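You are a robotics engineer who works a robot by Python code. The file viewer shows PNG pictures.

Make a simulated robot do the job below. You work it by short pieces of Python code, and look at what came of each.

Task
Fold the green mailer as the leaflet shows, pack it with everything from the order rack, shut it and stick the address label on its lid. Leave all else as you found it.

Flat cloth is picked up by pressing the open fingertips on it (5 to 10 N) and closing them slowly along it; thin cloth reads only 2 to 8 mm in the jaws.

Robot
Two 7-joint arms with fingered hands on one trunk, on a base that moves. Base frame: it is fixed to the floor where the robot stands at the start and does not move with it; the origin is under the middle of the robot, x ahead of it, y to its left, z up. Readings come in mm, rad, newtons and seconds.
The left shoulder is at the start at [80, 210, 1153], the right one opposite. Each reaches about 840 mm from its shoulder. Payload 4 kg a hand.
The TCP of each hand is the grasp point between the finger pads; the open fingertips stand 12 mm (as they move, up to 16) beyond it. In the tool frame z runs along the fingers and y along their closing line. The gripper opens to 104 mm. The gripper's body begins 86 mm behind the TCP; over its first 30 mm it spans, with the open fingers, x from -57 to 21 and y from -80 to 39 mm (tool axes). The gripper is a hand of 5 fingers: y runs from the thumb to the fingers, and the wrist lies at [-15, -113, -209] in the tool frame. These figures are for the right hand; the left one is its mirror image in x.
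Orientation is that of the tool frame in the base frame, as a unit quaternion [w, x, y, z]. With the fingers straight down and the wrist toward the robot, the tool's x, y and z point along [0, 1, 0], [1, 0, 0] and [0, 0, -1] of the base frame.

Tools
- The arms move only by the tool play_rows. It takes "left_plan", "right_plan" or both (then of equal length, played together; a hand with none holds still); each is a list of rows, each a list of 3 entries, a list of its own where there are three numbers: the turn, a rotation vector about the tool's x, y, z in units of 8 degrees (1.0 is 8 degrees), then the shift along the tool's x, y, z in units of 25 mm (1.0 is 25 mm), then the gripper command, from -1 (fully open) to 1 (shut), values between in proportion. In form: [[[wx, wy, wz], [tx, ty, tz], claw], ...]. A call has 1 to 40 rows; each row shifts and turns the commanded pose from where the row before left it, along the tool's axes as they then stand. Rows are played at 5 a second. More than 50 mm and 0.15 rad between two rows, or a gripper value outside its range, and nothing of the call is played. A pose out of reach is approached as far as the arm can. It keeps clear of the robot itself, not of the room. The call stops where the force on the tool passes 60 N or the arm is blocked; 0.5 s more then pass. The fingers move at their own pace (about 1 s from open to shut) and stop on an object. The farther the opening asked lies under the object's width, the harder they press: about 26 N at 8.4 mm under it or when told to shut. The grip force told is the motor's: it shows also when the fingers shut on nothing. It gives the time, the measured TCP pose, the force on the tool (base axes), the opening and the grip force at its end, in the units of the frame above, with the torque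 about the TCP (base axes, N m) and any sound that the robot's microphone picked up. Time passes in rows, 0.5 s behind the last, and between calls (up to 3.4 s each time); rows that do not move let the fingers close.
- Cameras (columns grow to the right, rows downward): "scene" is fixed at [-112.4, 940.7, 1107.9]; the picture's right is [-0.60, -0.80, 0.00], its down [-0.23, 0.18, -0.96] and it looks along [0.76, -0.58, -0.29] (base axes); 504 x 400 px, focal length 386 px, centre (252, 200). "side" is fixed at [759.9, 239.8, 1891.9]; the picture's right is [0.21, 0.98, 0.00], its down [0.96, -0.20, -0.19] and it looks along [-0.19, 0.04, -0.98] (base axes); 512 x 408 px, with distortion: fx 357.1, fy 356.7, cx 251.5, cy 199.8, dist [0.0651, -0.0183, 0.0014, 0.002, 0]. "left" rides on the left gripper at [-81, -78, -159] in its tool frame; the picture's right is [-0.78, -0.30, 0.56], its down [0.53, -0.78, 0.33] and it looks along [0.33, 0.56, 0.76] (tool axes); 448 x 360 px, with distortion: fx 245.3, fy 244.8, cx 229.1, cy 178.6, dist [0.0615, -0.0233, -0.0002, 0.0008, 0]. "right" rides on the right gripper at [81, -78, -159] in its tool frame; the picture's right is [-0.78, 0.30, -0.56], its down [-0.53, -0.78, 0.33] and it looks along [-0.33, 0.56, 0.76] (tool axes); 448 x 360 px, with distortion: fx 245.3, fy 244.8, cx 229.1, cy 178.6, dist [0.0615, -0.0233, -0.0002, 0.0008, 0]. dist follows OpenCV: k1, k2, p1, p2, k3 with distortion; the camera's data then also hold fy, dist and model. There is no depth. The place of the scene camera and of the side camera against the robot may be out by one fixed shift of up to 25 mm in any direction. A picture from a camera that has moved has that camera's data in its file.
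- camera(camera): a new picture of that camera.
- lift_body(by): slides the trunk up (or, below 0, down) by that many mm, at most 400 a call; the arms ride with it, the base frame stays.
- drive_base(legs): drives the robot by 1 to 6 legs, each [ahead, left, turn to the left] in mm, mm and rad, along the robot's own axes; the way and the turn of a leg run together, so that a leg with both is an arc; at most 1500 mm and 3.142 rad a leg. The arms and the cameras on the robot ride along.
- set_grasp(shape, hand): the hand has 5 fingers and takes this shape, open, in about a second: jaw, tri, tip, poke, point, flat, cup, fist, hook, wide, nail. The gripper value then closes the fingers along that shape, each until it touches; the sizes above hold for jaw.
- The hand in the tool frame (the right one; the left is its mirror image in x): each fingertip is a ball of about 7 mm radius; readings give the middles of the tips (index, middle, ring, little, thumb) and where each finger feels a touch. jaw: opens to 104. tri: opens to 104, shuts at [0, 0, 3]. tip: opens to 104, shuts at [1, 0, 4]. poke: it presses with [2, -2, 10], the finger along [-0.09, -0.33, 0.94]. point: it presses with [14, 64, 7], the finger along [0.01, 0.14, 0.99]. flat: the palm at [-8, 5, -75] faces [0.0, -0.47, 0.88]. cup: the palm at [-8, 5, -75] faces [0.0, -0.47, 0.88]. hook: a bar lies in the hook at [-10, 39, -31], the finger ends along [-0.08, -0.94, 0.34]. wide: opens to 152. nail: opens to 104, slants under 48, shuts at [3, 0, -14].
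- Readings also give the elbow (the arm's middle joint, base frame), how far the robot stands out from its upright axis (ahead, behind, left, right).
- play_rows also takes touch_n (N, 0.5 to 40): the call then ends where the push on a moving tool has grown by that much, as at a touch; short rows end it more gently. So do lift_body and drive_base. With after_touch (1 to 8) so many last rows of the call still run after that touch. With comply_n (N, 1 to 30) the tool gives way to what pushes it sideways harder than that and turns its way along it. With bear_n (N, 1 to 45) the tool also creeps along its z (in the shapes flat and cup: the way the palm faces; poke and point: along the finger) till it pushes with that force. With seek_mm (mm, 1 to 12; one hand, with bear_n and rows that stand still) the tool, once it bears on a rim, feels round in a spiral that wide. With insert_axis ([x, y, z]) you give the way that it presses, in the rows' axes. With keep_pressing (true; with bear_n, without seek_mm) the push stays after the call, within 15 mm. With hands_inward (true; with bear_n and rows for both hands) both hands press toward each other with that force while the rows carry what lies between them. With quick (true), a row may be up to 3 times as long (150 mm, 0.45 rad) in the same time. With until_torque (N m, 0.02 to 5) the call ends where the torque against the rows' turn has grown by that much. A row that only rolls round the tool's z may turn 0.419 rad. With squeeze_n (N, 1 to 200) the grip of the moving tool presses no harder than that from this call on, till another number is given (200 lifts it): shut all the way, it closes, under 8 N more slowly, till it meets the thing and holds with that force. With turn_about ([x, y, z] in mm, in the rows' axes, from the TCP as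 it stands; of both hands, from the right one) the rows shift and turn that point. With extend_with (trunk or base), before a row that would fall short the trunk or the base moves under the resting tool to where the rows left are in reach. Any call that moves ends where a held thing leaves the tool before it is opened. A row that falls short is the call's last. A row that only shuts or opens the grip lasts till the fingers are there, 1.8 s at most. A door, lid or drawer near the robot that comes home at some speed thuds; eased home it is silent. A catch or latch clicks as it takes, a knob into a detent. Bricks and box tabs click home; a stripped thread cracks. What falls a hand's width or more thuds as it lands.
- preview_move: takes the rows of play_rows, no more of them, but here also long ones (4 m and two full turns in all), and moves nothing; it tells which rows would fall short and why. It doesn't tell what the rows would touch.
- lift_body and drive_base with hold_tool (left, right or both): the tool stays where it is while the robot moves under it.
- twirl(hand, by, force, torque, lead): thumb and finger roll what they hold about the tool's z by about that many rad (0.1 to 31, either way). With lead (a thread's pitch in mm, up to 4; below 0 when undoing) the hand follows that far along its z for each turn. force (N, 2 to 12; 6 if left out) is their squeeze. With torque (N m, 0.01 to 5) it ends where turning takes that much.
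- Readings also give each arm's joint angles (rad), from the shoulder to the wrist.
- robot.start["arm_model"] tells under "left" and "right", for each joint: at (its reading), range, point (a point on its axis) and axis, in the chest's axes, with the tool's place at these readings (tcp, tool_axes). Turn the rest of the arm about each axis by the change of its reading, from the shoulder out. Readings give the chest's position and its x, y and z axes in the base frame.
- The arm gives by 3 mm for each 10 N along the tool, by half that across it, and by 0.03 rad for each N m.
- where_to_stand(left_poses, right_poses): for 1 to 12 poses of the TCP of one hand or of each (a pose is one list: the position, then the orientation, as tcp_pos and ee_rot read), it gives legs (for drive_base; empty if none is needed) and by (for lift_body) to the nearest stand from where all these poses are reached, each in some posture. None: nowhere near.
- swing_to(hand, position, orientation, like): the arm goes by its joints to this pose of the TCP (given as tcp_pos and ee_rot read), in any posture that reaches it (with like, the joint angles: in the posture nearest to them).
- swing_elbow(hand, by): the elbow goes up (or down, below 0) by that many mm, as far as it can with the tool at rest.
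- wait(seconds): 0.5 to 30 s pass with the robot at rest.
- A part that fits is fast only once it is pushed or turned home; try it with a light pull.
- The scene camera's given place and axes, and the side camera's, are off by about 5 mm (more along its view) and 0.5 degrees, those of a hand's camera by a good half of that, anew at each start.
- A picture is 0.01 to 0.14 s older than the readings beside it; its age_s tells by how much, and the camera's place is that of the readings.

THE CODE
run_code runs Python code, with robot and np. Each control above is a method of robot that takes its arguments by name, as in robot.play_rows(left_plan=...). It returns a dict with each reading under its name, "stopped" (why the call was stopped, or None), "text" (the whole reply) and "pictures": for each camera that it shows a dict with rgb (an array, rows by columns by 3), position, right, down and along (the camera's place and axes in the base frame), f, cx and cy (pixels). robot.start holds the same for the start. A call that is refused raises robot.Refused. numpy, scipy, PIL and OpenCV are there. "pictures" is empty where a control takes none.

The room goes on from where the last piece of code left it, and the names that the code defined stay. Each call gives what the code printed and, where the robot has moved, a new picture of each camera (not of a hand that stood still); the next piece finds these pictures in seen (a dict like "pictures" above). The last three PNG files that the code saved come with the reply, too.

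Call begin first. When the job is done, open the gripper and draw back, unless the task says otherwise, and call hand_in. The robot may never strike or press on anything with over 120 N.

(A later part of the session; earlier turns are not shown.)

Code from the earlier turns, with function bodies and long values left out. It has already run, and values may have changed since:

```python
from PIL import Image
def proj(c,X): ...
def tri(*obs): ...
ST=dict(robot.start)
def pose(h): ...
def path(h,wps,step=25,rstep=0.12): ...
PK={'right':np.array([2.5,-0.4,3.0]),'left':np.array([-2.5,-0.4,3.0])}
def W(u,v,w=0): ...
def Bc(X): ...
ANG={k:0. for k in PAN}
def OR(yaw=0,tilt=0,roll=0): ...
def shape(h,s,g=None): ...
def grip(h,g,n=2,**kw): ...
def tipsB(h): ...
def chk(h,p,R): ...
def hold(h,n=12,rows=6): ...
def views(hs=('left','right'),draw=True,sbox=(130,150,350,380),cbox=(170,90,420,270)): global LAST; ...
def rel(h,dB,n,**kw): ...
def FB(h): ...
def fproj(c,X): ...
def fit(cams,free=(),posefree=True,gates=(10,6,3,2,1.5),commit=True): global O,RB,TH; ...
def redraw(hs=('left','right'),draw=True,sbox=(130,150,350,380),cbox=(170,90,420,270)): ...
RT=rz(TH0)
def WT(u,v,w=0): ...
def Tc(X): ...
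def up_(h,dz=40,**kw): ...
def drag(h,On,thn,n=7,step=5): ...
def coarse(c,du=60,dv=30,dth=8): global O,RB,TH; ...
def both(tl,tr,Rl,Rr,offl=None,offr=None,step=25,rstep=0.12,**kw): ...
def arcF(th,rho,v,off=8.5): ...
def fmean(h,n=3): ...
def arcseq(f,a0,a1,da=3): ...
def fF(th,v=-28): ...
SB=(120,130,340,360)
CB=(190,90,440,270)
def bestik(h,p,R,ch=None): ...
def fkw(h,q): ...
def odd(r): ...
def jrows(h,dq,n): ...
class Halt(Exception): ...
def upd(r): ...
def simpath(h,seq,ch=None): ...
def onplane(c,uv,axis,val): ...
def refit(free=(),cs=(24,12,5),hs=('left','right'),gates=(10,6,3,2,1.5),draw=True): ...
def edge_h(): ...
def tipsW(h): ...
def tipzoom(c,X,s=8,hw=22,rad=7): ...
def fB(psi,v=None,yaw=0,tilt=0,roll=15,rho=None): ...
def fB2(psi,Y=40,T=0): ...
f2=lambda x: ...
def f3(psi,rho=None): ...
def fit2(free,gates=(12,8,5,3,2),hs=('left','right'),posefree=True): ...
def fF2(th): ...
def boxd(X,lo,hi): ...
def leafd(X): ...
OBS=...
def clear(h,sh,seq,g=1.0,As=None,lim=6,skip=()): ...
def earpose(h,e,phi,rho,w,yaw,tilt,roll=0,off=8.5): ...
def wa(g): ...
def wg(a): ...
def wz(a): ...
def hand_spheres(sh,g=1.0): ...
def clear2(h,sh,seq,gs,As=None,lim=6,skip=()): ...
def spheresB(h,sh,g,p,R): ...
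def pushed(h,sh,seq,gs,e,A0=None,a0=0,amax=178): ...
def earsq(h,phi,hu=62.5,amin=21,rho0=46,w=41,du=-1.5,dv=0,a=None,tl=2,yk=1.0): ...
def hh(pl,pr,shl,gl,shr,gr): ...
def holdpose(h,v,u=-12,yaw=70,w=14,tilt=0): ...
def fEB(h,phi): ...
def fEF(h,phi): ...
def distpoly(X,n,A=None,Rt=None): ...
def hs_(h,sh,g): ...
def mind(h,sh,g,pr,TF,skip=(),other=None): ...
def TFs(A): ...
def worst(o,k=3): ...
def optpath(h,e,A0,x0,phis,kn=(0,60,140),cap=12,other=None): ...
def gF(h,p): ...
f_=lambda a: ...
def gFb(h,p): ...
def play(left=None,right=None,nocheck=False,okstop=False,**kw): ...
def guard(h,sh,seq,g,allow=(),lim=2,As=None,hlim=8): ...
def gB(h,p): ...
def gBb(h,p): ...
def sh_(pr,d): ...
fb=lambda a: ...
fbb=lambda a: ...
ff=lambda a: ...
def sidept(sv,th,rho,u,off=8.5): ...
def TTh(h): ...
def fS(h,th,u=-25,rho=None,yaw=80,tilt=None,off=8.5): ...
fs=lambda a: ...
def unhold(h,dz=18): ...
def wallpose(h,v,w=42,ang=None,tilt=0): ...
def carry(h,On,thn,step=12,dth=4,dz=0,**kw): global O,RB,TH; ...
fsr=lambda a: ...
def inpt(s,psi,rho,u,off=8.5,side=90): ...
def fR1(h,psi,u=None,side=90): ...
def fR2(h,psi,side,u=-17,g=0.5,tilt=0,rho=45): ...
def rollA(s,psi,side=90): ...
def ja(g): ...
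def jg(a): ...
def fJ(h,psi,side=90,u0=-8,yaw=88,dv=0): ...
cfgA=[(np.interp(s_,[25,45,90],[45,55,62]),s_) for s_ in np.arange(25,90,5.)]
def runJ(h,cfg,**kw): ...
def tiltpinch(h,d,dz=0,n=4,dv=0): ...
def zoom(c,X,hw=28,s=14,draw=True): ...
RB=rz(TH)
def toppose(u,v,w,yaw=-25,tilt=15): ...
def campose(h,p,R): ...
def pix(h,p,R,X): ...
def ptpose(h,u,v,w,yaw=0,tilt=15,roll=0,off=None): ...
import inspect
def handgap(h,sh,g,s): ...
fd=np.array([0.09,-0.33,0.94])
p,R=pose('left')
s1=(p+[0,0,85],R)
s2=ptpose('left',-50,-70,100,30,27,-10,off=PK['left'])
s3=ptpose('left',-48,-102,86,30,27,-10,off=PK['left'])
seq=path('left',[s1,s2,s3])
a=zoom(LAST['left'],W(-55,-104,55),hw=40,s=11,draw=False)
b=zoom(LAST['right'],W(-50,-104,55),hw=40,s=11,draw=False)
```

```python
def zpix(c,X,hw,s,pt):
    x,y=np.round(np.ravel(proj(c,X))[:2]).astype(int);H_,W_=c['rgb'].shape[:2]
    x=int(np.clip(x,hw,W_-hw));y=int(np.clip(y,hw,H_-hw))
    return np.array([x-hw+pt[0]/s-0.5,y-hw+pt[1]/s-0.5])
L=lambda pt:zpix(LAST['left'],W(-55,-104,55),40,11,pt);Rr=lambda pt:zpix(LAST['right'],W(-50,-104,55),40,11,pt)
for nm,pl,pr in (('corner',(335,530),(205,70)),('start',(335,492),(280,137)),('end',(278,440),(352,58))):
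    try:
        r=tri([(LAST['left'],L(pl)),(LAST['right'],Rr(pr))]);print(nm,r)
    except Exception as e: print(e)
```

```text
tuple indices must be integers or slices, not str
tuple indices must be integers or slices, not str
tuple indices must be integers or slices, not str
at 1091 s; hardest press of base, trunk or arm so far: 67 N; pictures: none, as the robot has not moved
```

```python
for nm,pl,pr in (('corner',(335,530),(205,70)),('start',(335,492),(280,137)),('end',(278,440),(352,58))):
    X,e=tri((LAST['left'],L(pl)),(LAST['right'],Rr(pr)));print(nm,Bc(X).round(1),e)
for c,f,ps in ((LAST['left'],L,((335,492),(278,440))),(LAST['right'],Rr,((280,137),(352,58)))):
    a=onplane(c,f(ps[0]),2,66);print(a.round(1),onplane(c,f(ps[1]),0,a[0]).round(1), Bc(c['position']).round(0))
```

```text
corner [ -74.  -112.5   75.6] [2.0, 2.0]
start [ -69.1 -108.5   71.5] [1.2, 1.2]
end [ -69.2 -107.    77.7] [1.5, 1.5]
[ -66.1 -105.2   66. ] [ -66.1 -103.7   72. ] [-145. -231.  206.]
[ -69.  -102.9   66. ] [-69.  -99.5  70.9] [ -77. -191.  183.]
at 1091 s; hardest press of base, trunk or arm so far: 67 N; pictures: none, as the robot has not moved
```

```python
rel('left',[3,3.5,-6],2)
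def st(h='left',i=0):
    o='right' if h=='left' else 'left'
    print(tipsB(h)[i].round(1),'F',FB(h).round(1),'other',FB(o).round(1),ST['right_width'],ST.get(h+'_touch'))
st()
for k in range(7):
    r=rel('left',[0,0,-2],1);st()
    if FB('left')[2]>26 or r['stopped']:break
views(sbox=SB,cbox=CB,draw=False)
a=zoom(LAST['left'],W(-55,-104,55),hw=40,s=11,draw=False);b=zoom(LAST['right'],W(-50,-104,55),hw=40,s=11,draw=False)
Image.fromarray(np.hstack([a,b])).save('c.png')
```

```text
[ -48.8 -100.4   79.5] F [0.6 0.2 0.8] other [-0.   0.1  0.3] 6.8 None
[ -49.4 -100.4   78.3] F [-0.1  0.8  0.1] other [-0.   0.9  0.4] 6.8 None
[ -48.8 -101.5   75.9] F [0.3 0.6 0.7] other [-0.3  0.5 -0.7] 6.8 [[-1.2, -2.4, 7.8], None, None, None, None]
[ -47.9 -100.6   76.4] F [-0.2  0.1  3.1] other [ 0.8  0.9 -0.2] 6.8 [[-2.7, -0.9, 8.8], None, None, None, None]
[ -47.9 -101.7   74.1] F [0.4 0.4 5.8] other [0.3 0.1 0.2] 6.8 [[-0.9, -2.1, 7.3], None, None, None, None]
[ -47.5 -100.3   75.8] F [-2.7 -0.7  8.5] other [ 1.9 -0.1  0.5] 6.8 [[-3.4, 3.1, 9.6], None, None, None, None]
[-47.3 -99.3  75.7] F [-1.6  0.8 10.3] other [1.4 0.1 0.1] 6.5 [[-1.9, -0.6, 7.0], None, None, None, None]
[-47.6 -99.4  74.6] F [-0.6  0.4 11.2] other [ 1.2 -0.3 -0.6] 5.8 [[-2.3, -0.3, 6.9], None, None, None, None]
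at 1097 s; hardest press of base, trunk or arm so far: 67 N; pictures: scene, left, side, a.png, b.png, c.png
```

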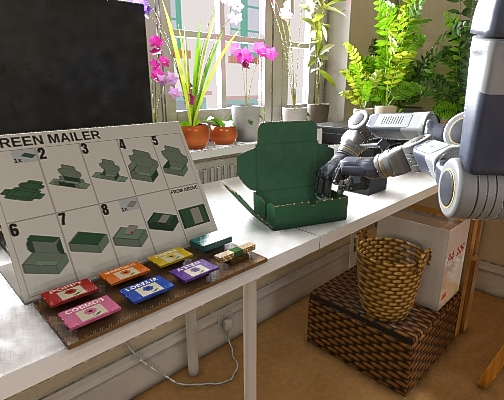

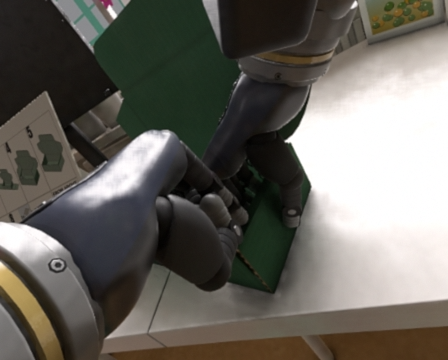

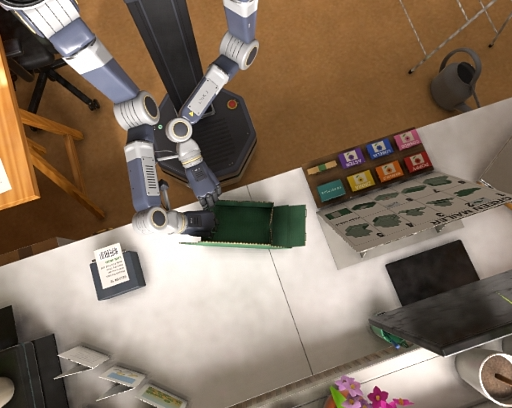

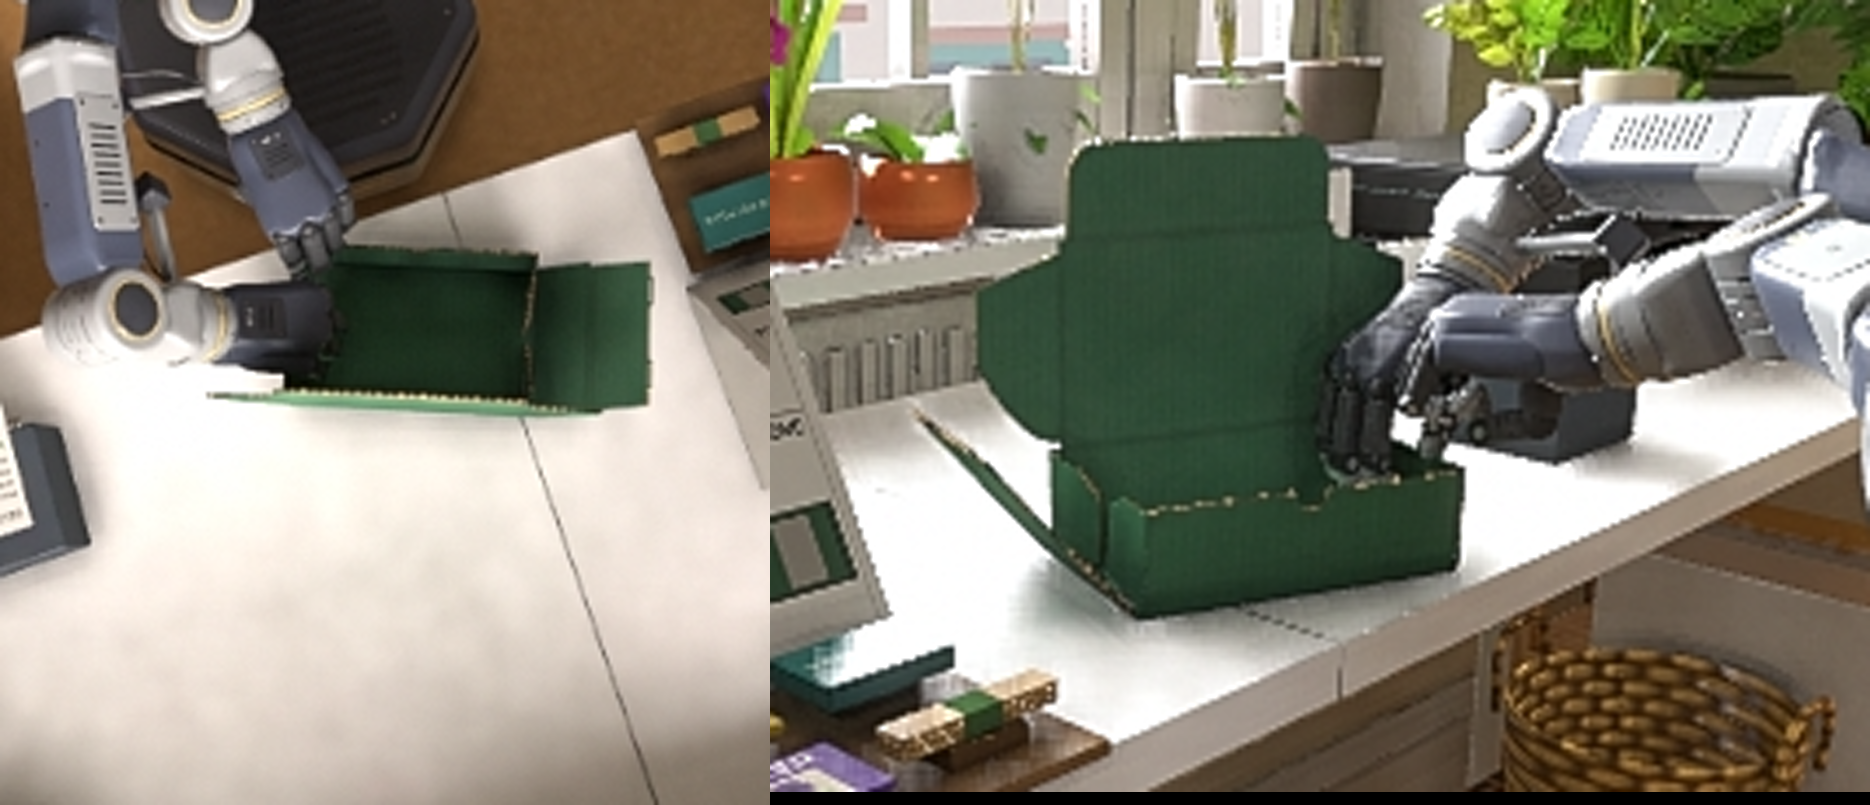

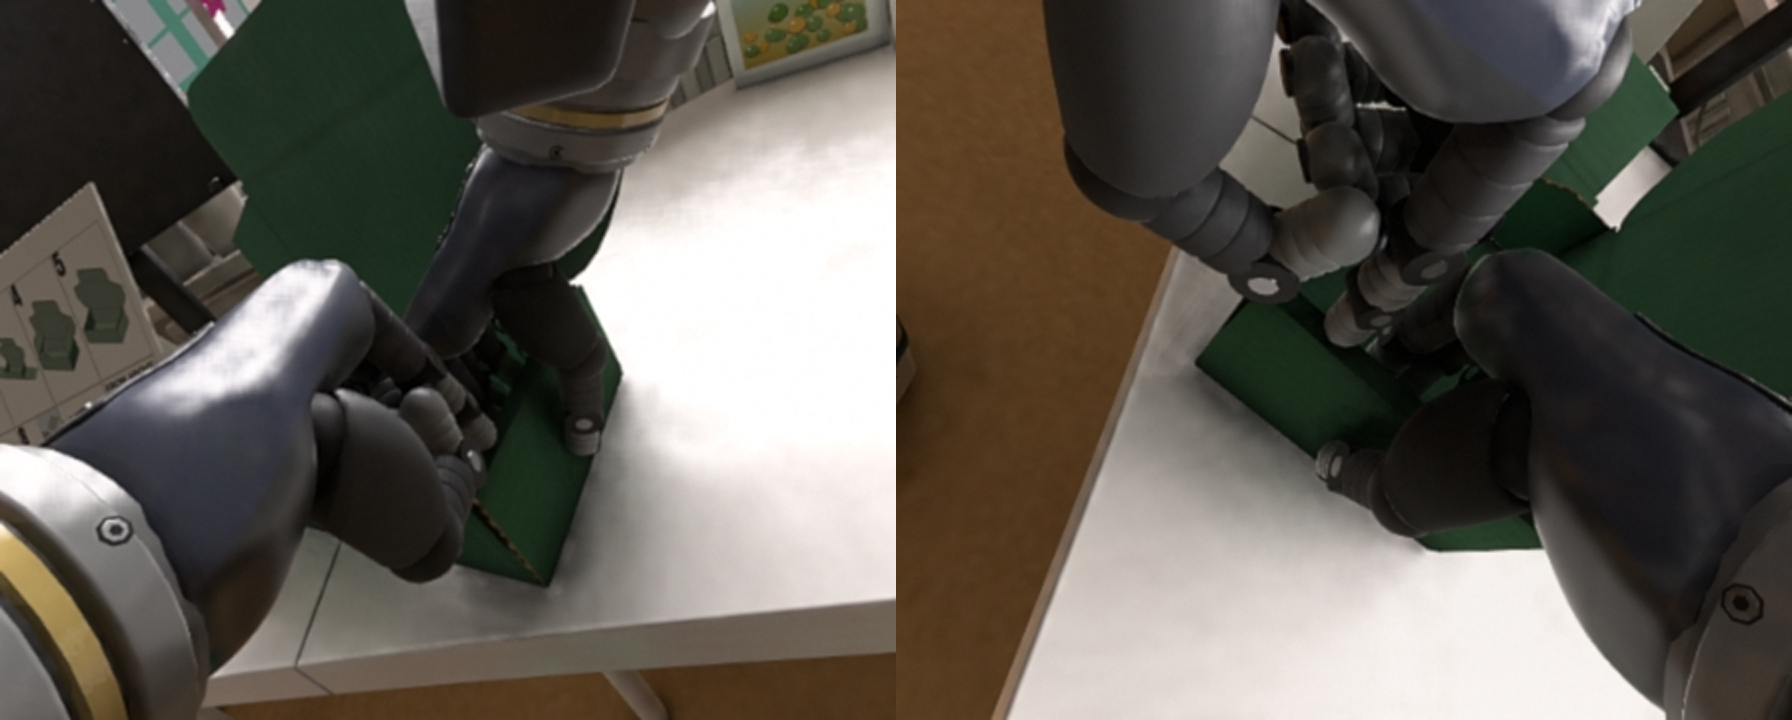

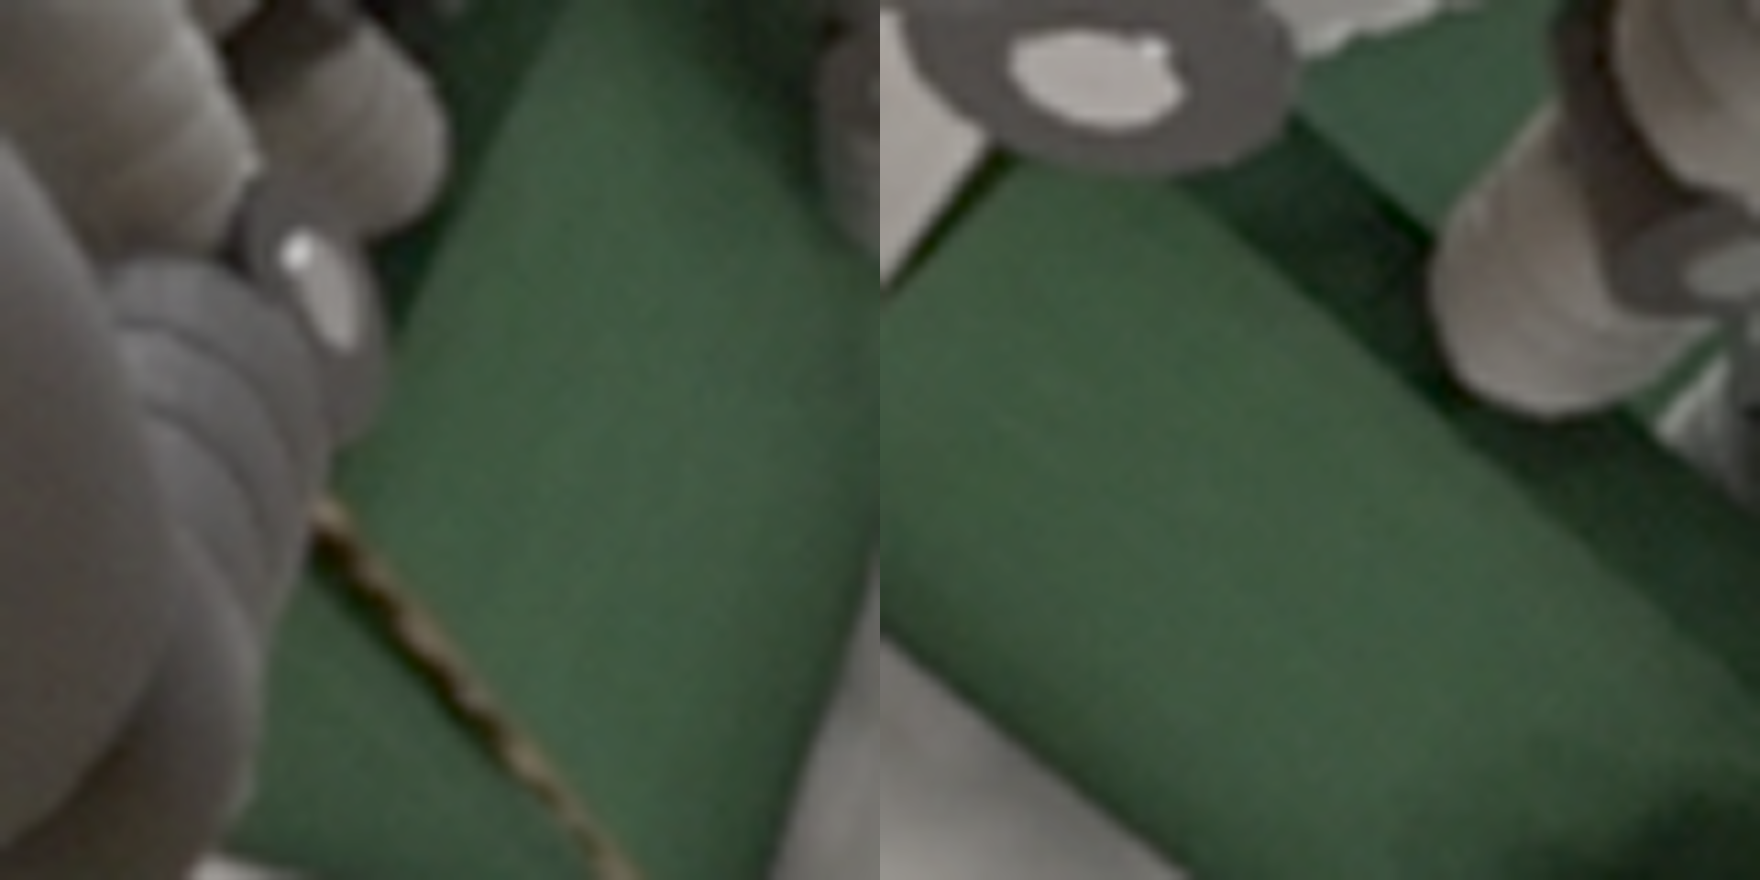

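```python
for k in range(9):
    r=rel('left',[-0.3,-0.3,-2.5],1);st()
    if FB('left')[2]>30 or r['stopped'] or tipsB('left')[0][2]<68:break
views(sbox=SB,cbox=CB,draw=False)
a=zoom(LAST['left'],W(-55,-104,55),hw=40,s=11,draw=False);b=zoom(LAST['right'],W(-50,-104,55),hw=40,s=11,draw=False)
Image.fromarray(np.hstack([a,b])).save('c.png')
```

```text
[ -47.5 -101.2   74. ] F [-1.2  2.7 14.4] other [ 1.1 -0.2  0.4] 5.7 [[-1.7, -0.2, 7.1], None, None, None, None]
SOUND ['heard: click, click']
[ -46.6 -102.4   73. ] F [ 1.5  2.4 19.4] other [ 0.  -1.8  0.4] 5.8 [[-2.1, -1.2, 7.2], None, None, None, None]
[ -47.5 -102.9   72.5] F [ 2.1  2.6 21.4] other [ 1.  -2.4 -0.6] 5.8 [[-2.0, -1.3, 6.8], None, None, None, None]
[ -48.2 -102.2   72.3] F [-2.4  3.5 26.6] other [ 1.1 -1.1 -1. ] 6.6 [[-2.3, 0.0, 6.1], None, None, None, None]
[ -48.4 -102.6   71.8] F [-1.9  2.7 29. ] other [ 1.4 -1.1  0.1] 7.4 [[-2.4, 0.2, 7.2], None, None, None, None]
[ -47.5 -103.3   70.9] F [-2.1  2.9 31.1] other [ 2.  -1.4 -0.4] 6.5 [[-1.5, -0.2, 6.6], None, None, None, None]
at 1101 s; hardest press of base, trunk or arm so far: 67 N; pictures: scene, left, side, a.png, b.png, c.png
```

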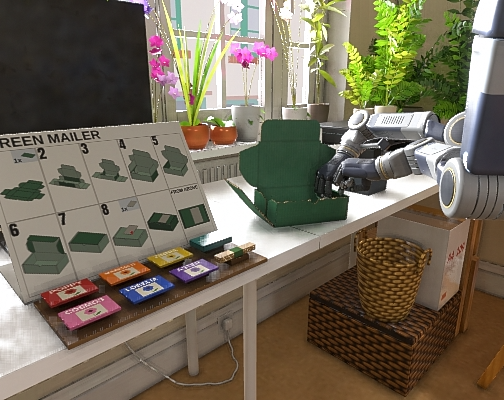

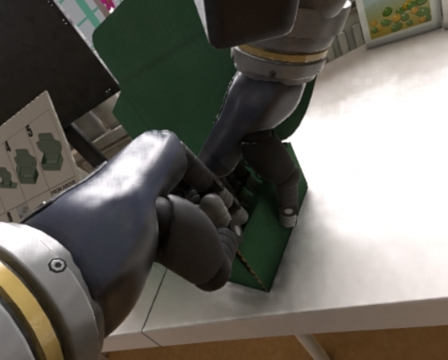

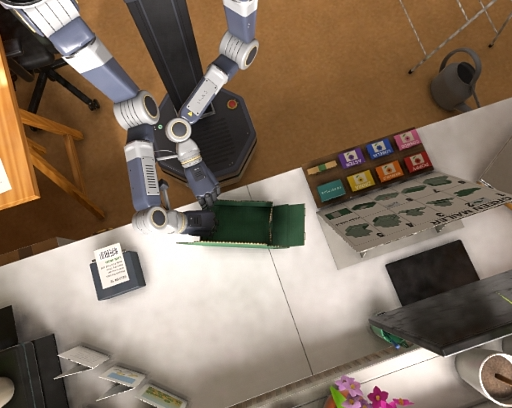

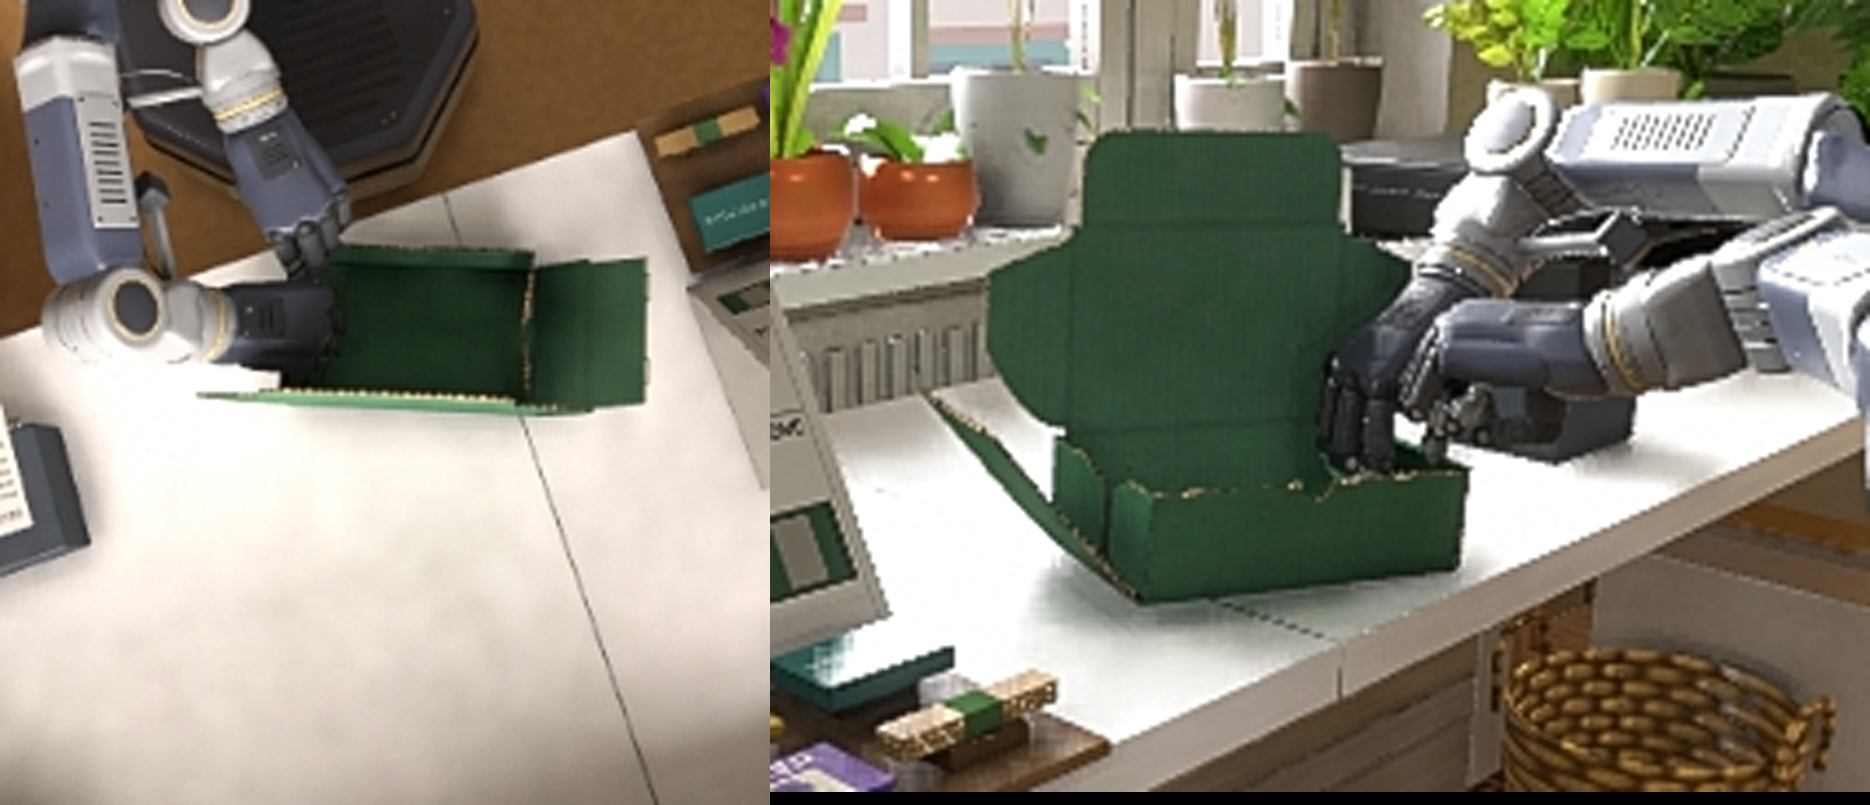

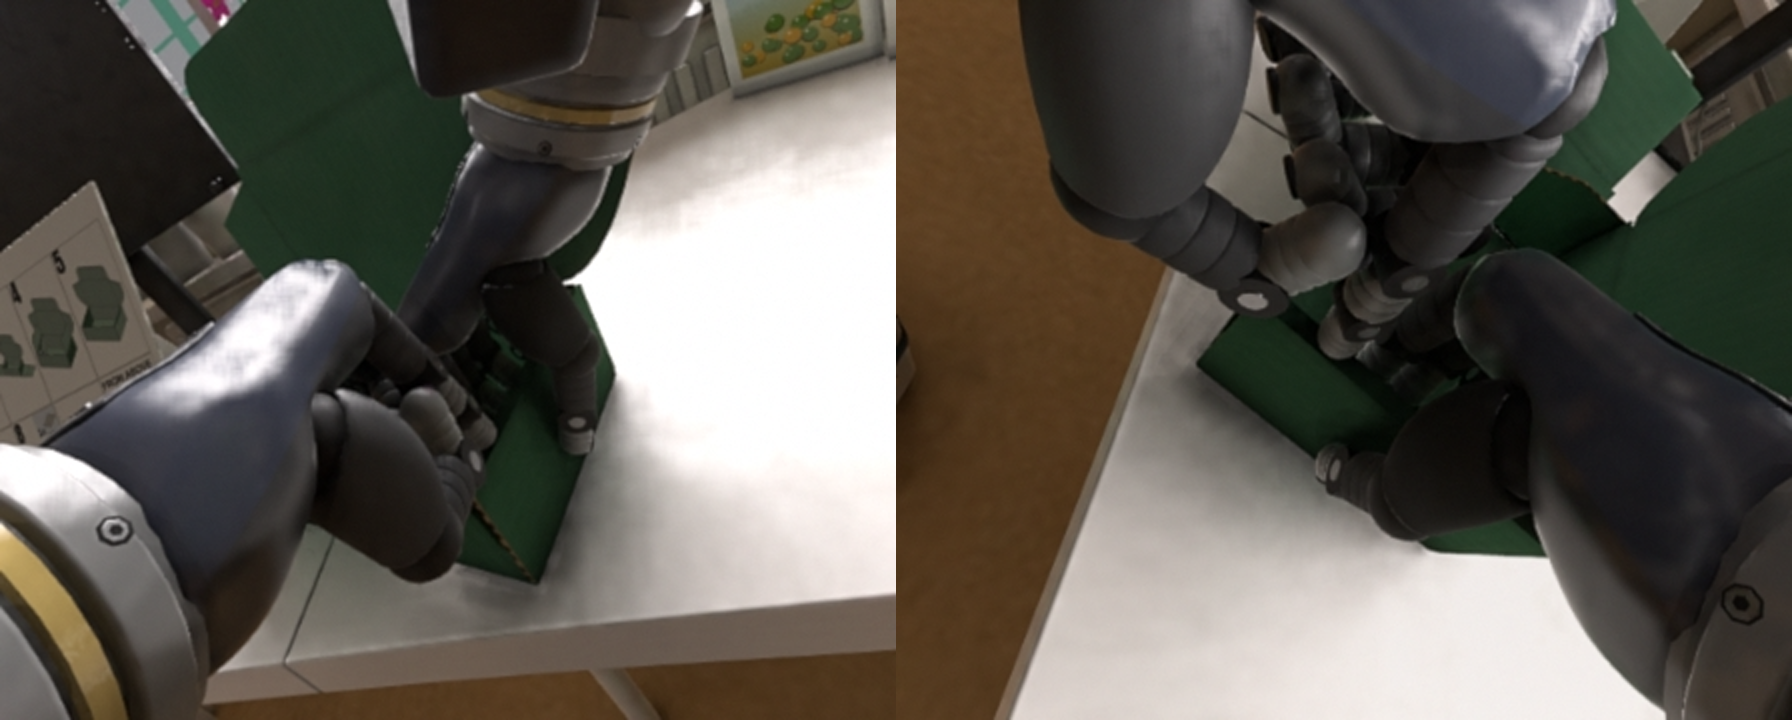

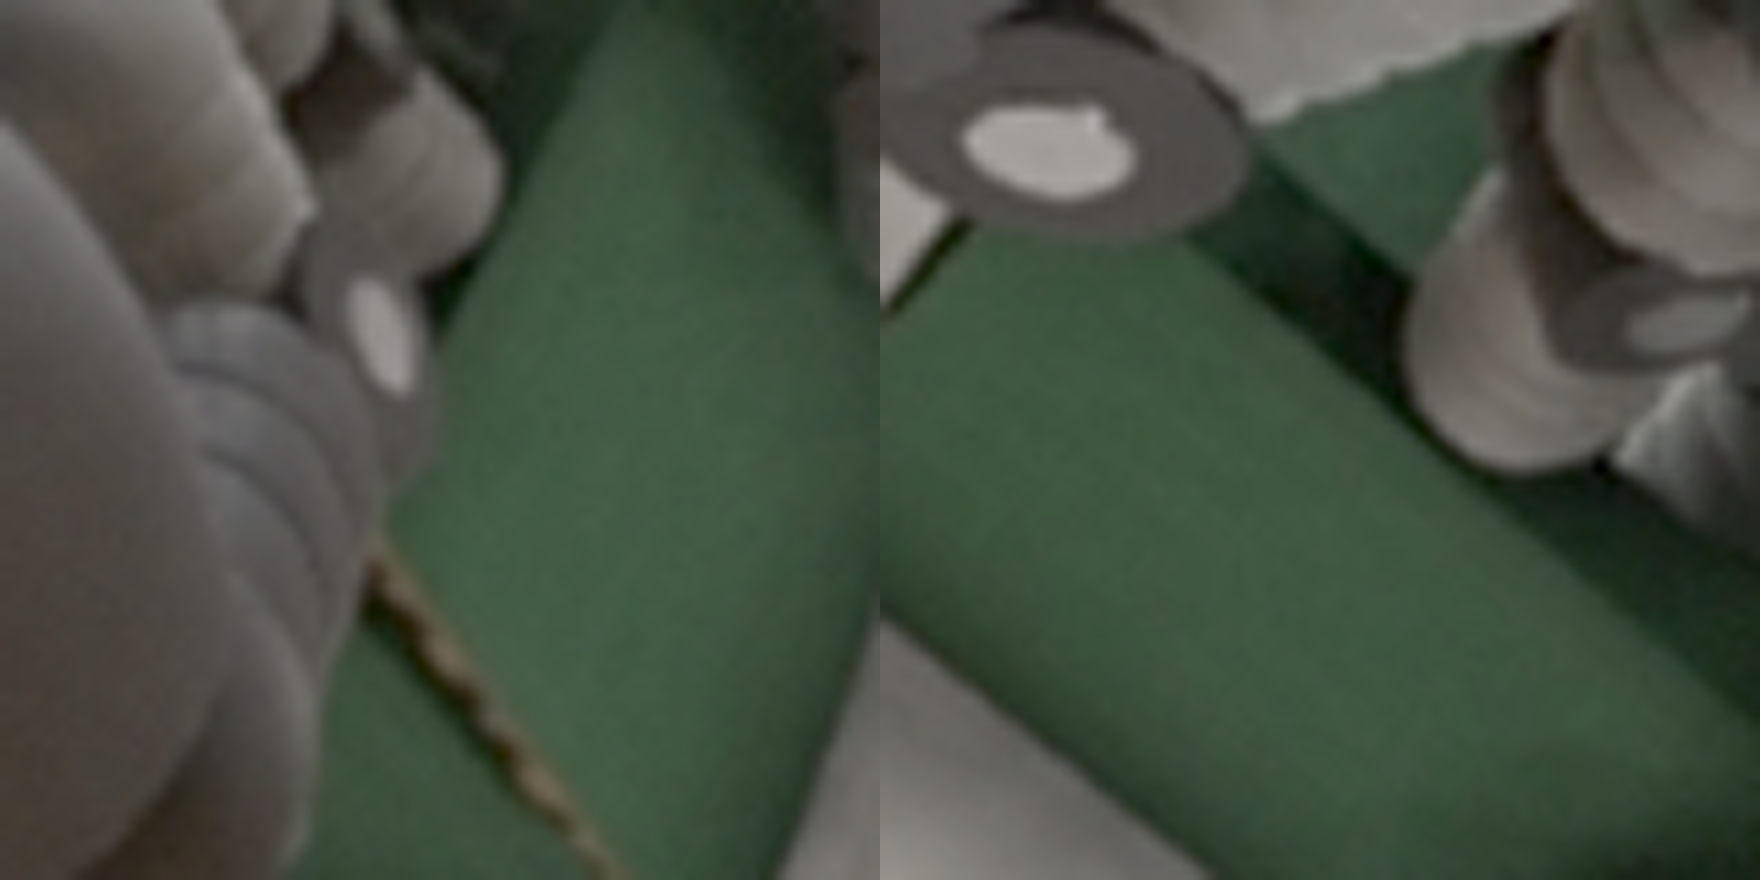

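```python
rel('left',[1.8,1.8,15],5);st()
rel('left',[-3,0,30],4);st()
grip('right',0.6,3);print(ST['right_width'],ST.get('right_touch'),FB('right'))
grip('right',0.4,3);print(ST['right_width'],ST.get('right_touch'),FB('right'))
views(sbox=SB,cbox=CB,draw=False)
```

```text
[ -47.8 -103.4   71.5] F [ 1.8  1.7 10.1] other [-0.7 -1.4  0.1] 6.6 [[-2.8, -3.1, 7.5], None, None, None, None]
[ -52.1 -101.5   96.9] F [ 0.3 -0.   0.2] other [-0.8  0.  -1.3] 6.6 None
19.3 None [-1.02 -0.46 -0.3 ]
28.9 None [-1.48  0.56 -0.4 ]
at 1106 s; hardest press of base, trunk or arm so far: 67 N; pictures: scene, right, left, side, a.png, b.png
```

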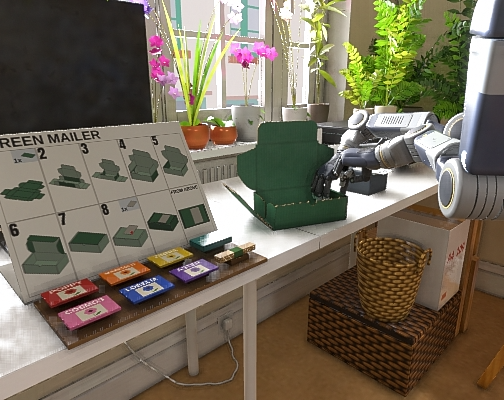

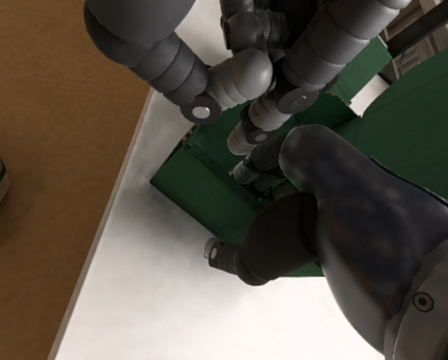

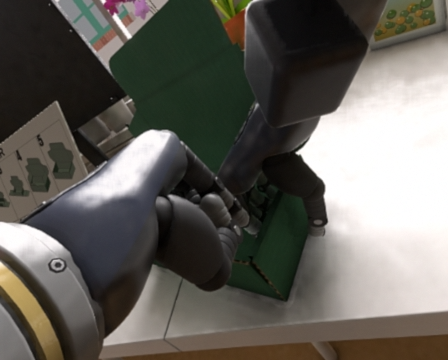

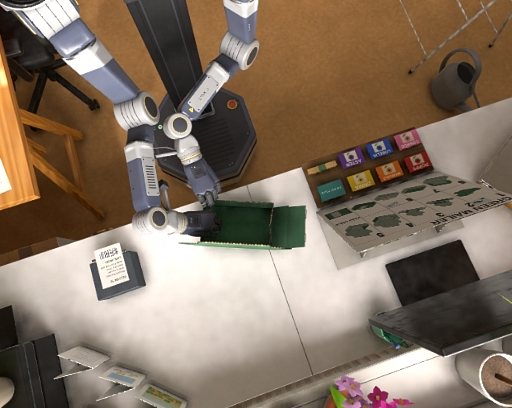

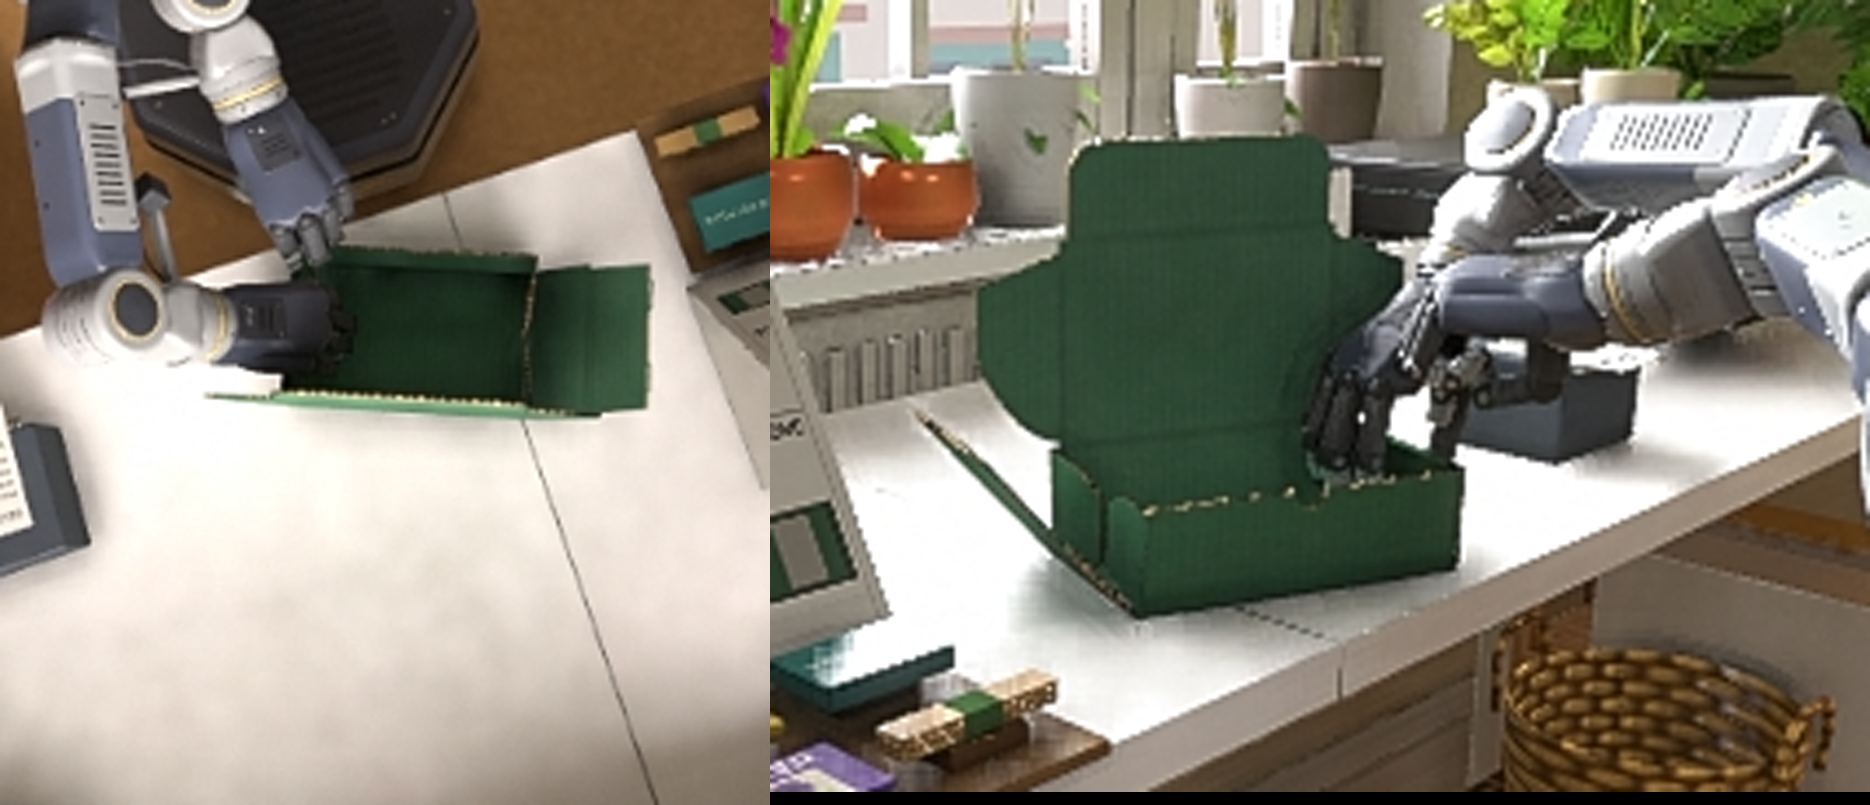

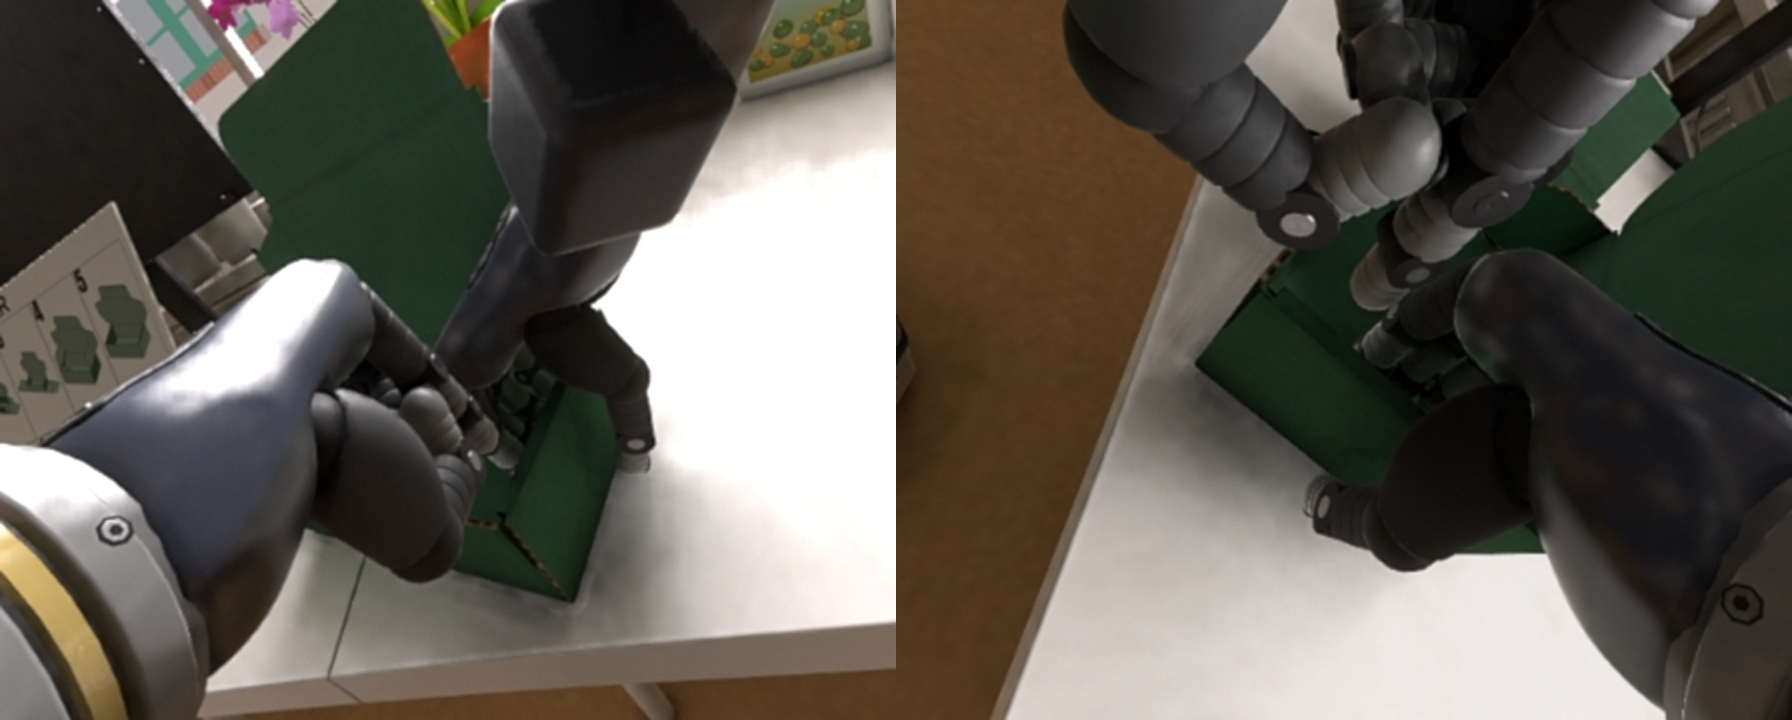

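```python
p,R=pose('left')
seq=path('left',[(p+RB@[-20,10,30],R),(W(-120,60,170),OR(-15,10))])
print(simpath('left',seq)[:3])
guard('left','poke',seq,-1,lim=3,hlim=6)
play(left=seq,quiet=True)
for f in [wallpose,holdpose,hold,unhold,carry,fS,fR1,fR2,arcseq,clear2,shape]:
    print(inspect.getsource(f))
print(cfgA);print(OBS);print(ja,jg(10))
```

```text
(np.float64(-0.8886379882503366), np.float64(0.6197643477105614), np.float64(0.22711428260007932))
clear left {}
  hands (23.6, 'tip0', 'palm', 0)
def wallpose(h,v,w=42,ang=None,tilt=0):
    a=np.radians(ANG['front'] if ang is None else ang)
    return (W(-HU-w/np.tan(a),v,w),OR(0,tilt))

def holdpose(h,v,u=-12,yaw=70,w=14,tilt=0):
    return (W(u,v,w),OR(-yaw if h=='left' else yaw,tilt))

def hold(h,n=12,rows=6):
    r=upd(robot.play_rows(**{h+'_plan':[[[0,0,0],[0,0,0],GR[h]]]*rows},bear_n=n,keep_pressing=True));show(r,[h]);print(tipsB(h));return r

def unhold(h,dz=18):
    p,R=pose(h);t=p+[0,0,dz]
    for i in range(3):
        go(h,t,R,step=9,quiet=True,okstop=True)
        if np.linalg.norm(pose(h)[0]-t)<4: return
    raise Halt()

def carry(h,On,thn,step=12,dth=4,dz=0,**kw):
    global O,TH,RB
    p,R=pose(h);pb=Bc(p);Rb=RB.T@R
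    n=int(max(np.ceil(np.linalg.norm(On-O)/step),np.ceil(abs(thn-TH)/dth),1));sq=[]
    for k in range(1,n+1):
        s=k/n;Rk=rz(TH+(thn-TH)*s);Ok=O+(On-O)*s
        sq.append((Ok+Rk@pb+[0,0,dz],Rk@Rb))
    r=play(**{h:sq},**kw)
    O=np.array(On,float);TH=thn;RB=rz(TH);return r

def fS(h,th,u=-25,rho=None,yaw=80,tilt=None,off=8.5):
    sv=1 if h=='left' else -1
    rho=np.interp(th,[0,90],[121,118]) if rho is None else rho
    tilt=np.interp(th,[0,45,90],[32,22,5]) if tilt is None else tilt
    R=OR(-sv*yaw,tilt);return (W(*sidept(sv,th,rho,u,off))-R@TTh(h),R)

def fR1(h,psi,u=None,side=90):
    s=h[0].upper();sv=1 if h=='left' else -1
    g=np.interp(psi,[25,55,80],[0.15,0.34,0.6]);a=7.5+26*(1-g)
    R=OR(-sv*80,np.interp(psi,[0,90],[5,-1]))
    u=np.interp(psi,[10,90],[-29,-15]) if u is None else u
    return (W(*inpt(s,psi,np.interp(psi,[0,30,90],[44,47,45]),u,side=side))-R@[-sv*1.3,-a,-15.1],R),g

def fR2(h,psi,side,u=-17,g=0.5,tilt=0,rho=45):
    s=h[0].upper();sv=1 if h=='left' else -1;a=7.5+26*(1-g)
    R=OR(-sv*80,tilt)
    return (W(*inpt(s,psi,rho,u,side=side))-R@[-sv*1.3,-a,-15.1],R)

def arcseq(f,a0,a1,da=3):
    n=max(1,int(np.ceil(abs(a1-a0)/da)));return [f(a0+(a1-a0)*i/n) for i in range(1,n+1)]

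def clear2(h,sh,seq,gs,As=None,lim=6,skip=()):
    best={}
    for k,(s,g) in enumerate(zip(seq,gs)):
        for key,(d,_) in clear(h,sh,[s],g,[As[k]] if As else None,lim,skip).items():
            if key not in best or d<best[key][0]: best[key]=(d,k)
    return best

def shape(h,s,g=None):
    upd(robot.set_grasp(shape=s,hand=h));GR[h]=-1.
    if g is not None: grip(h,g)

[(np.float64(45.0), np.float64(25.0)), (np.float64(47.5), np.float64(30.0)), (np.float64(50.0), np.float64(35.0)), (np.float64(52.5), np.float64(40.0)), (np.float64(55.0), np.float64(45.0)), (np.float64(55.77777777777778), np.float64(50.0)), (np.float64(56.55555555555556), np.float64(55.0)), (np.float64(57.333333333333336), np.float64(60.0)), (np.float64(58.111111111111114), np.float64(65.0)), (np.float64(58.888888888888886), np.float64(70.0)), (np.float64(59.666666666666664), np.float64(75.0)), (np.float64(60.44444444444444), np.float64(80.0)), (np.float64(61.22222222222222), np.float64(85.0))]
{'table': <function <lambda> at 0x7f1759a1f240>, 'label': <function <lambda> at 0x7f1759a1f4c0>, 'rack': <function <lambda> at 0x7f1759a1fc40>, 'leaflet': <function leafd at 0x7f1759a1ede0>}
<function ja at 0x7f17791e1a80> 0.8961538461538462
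at 1109 s; hardest press of base, trunk or arm so far: 67 N; pictures: scene, left, side
```

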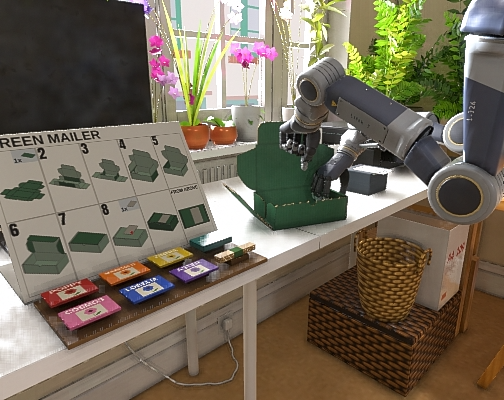

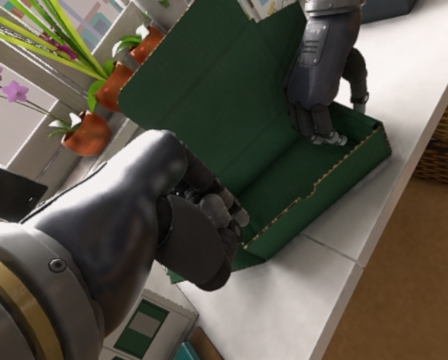

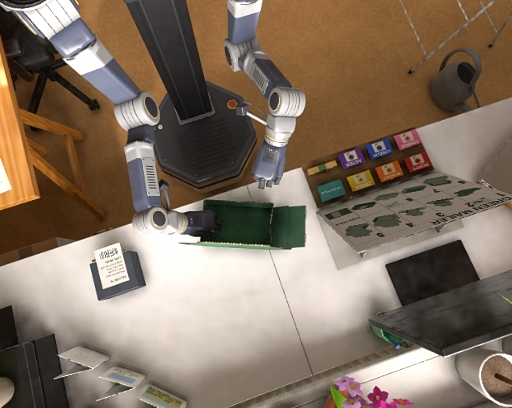

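```python
print(np.degrees(np.arctan2(RT[1,0],RT[0,0])));THT=np.degrees(np.arctan2(RT[1,0],RT[0,0]))
ANG.update(sideR=90,rollR=90,inR=90)
refit(free=('front','back','sideL'),hs=('left',))
```

```text
7.0
fit [616.01 238.64 -14.36] {'front': 84.5, 'back': 87.5, 'sideL': 47.6} rms 0.69 [498, 503, 290]
T [-50.93  19.19   0.  ] -14.3562665547473
at 1109 s; hardest press of base, trunk or arm so far: 67 N; pictures: a.png, b.png
```

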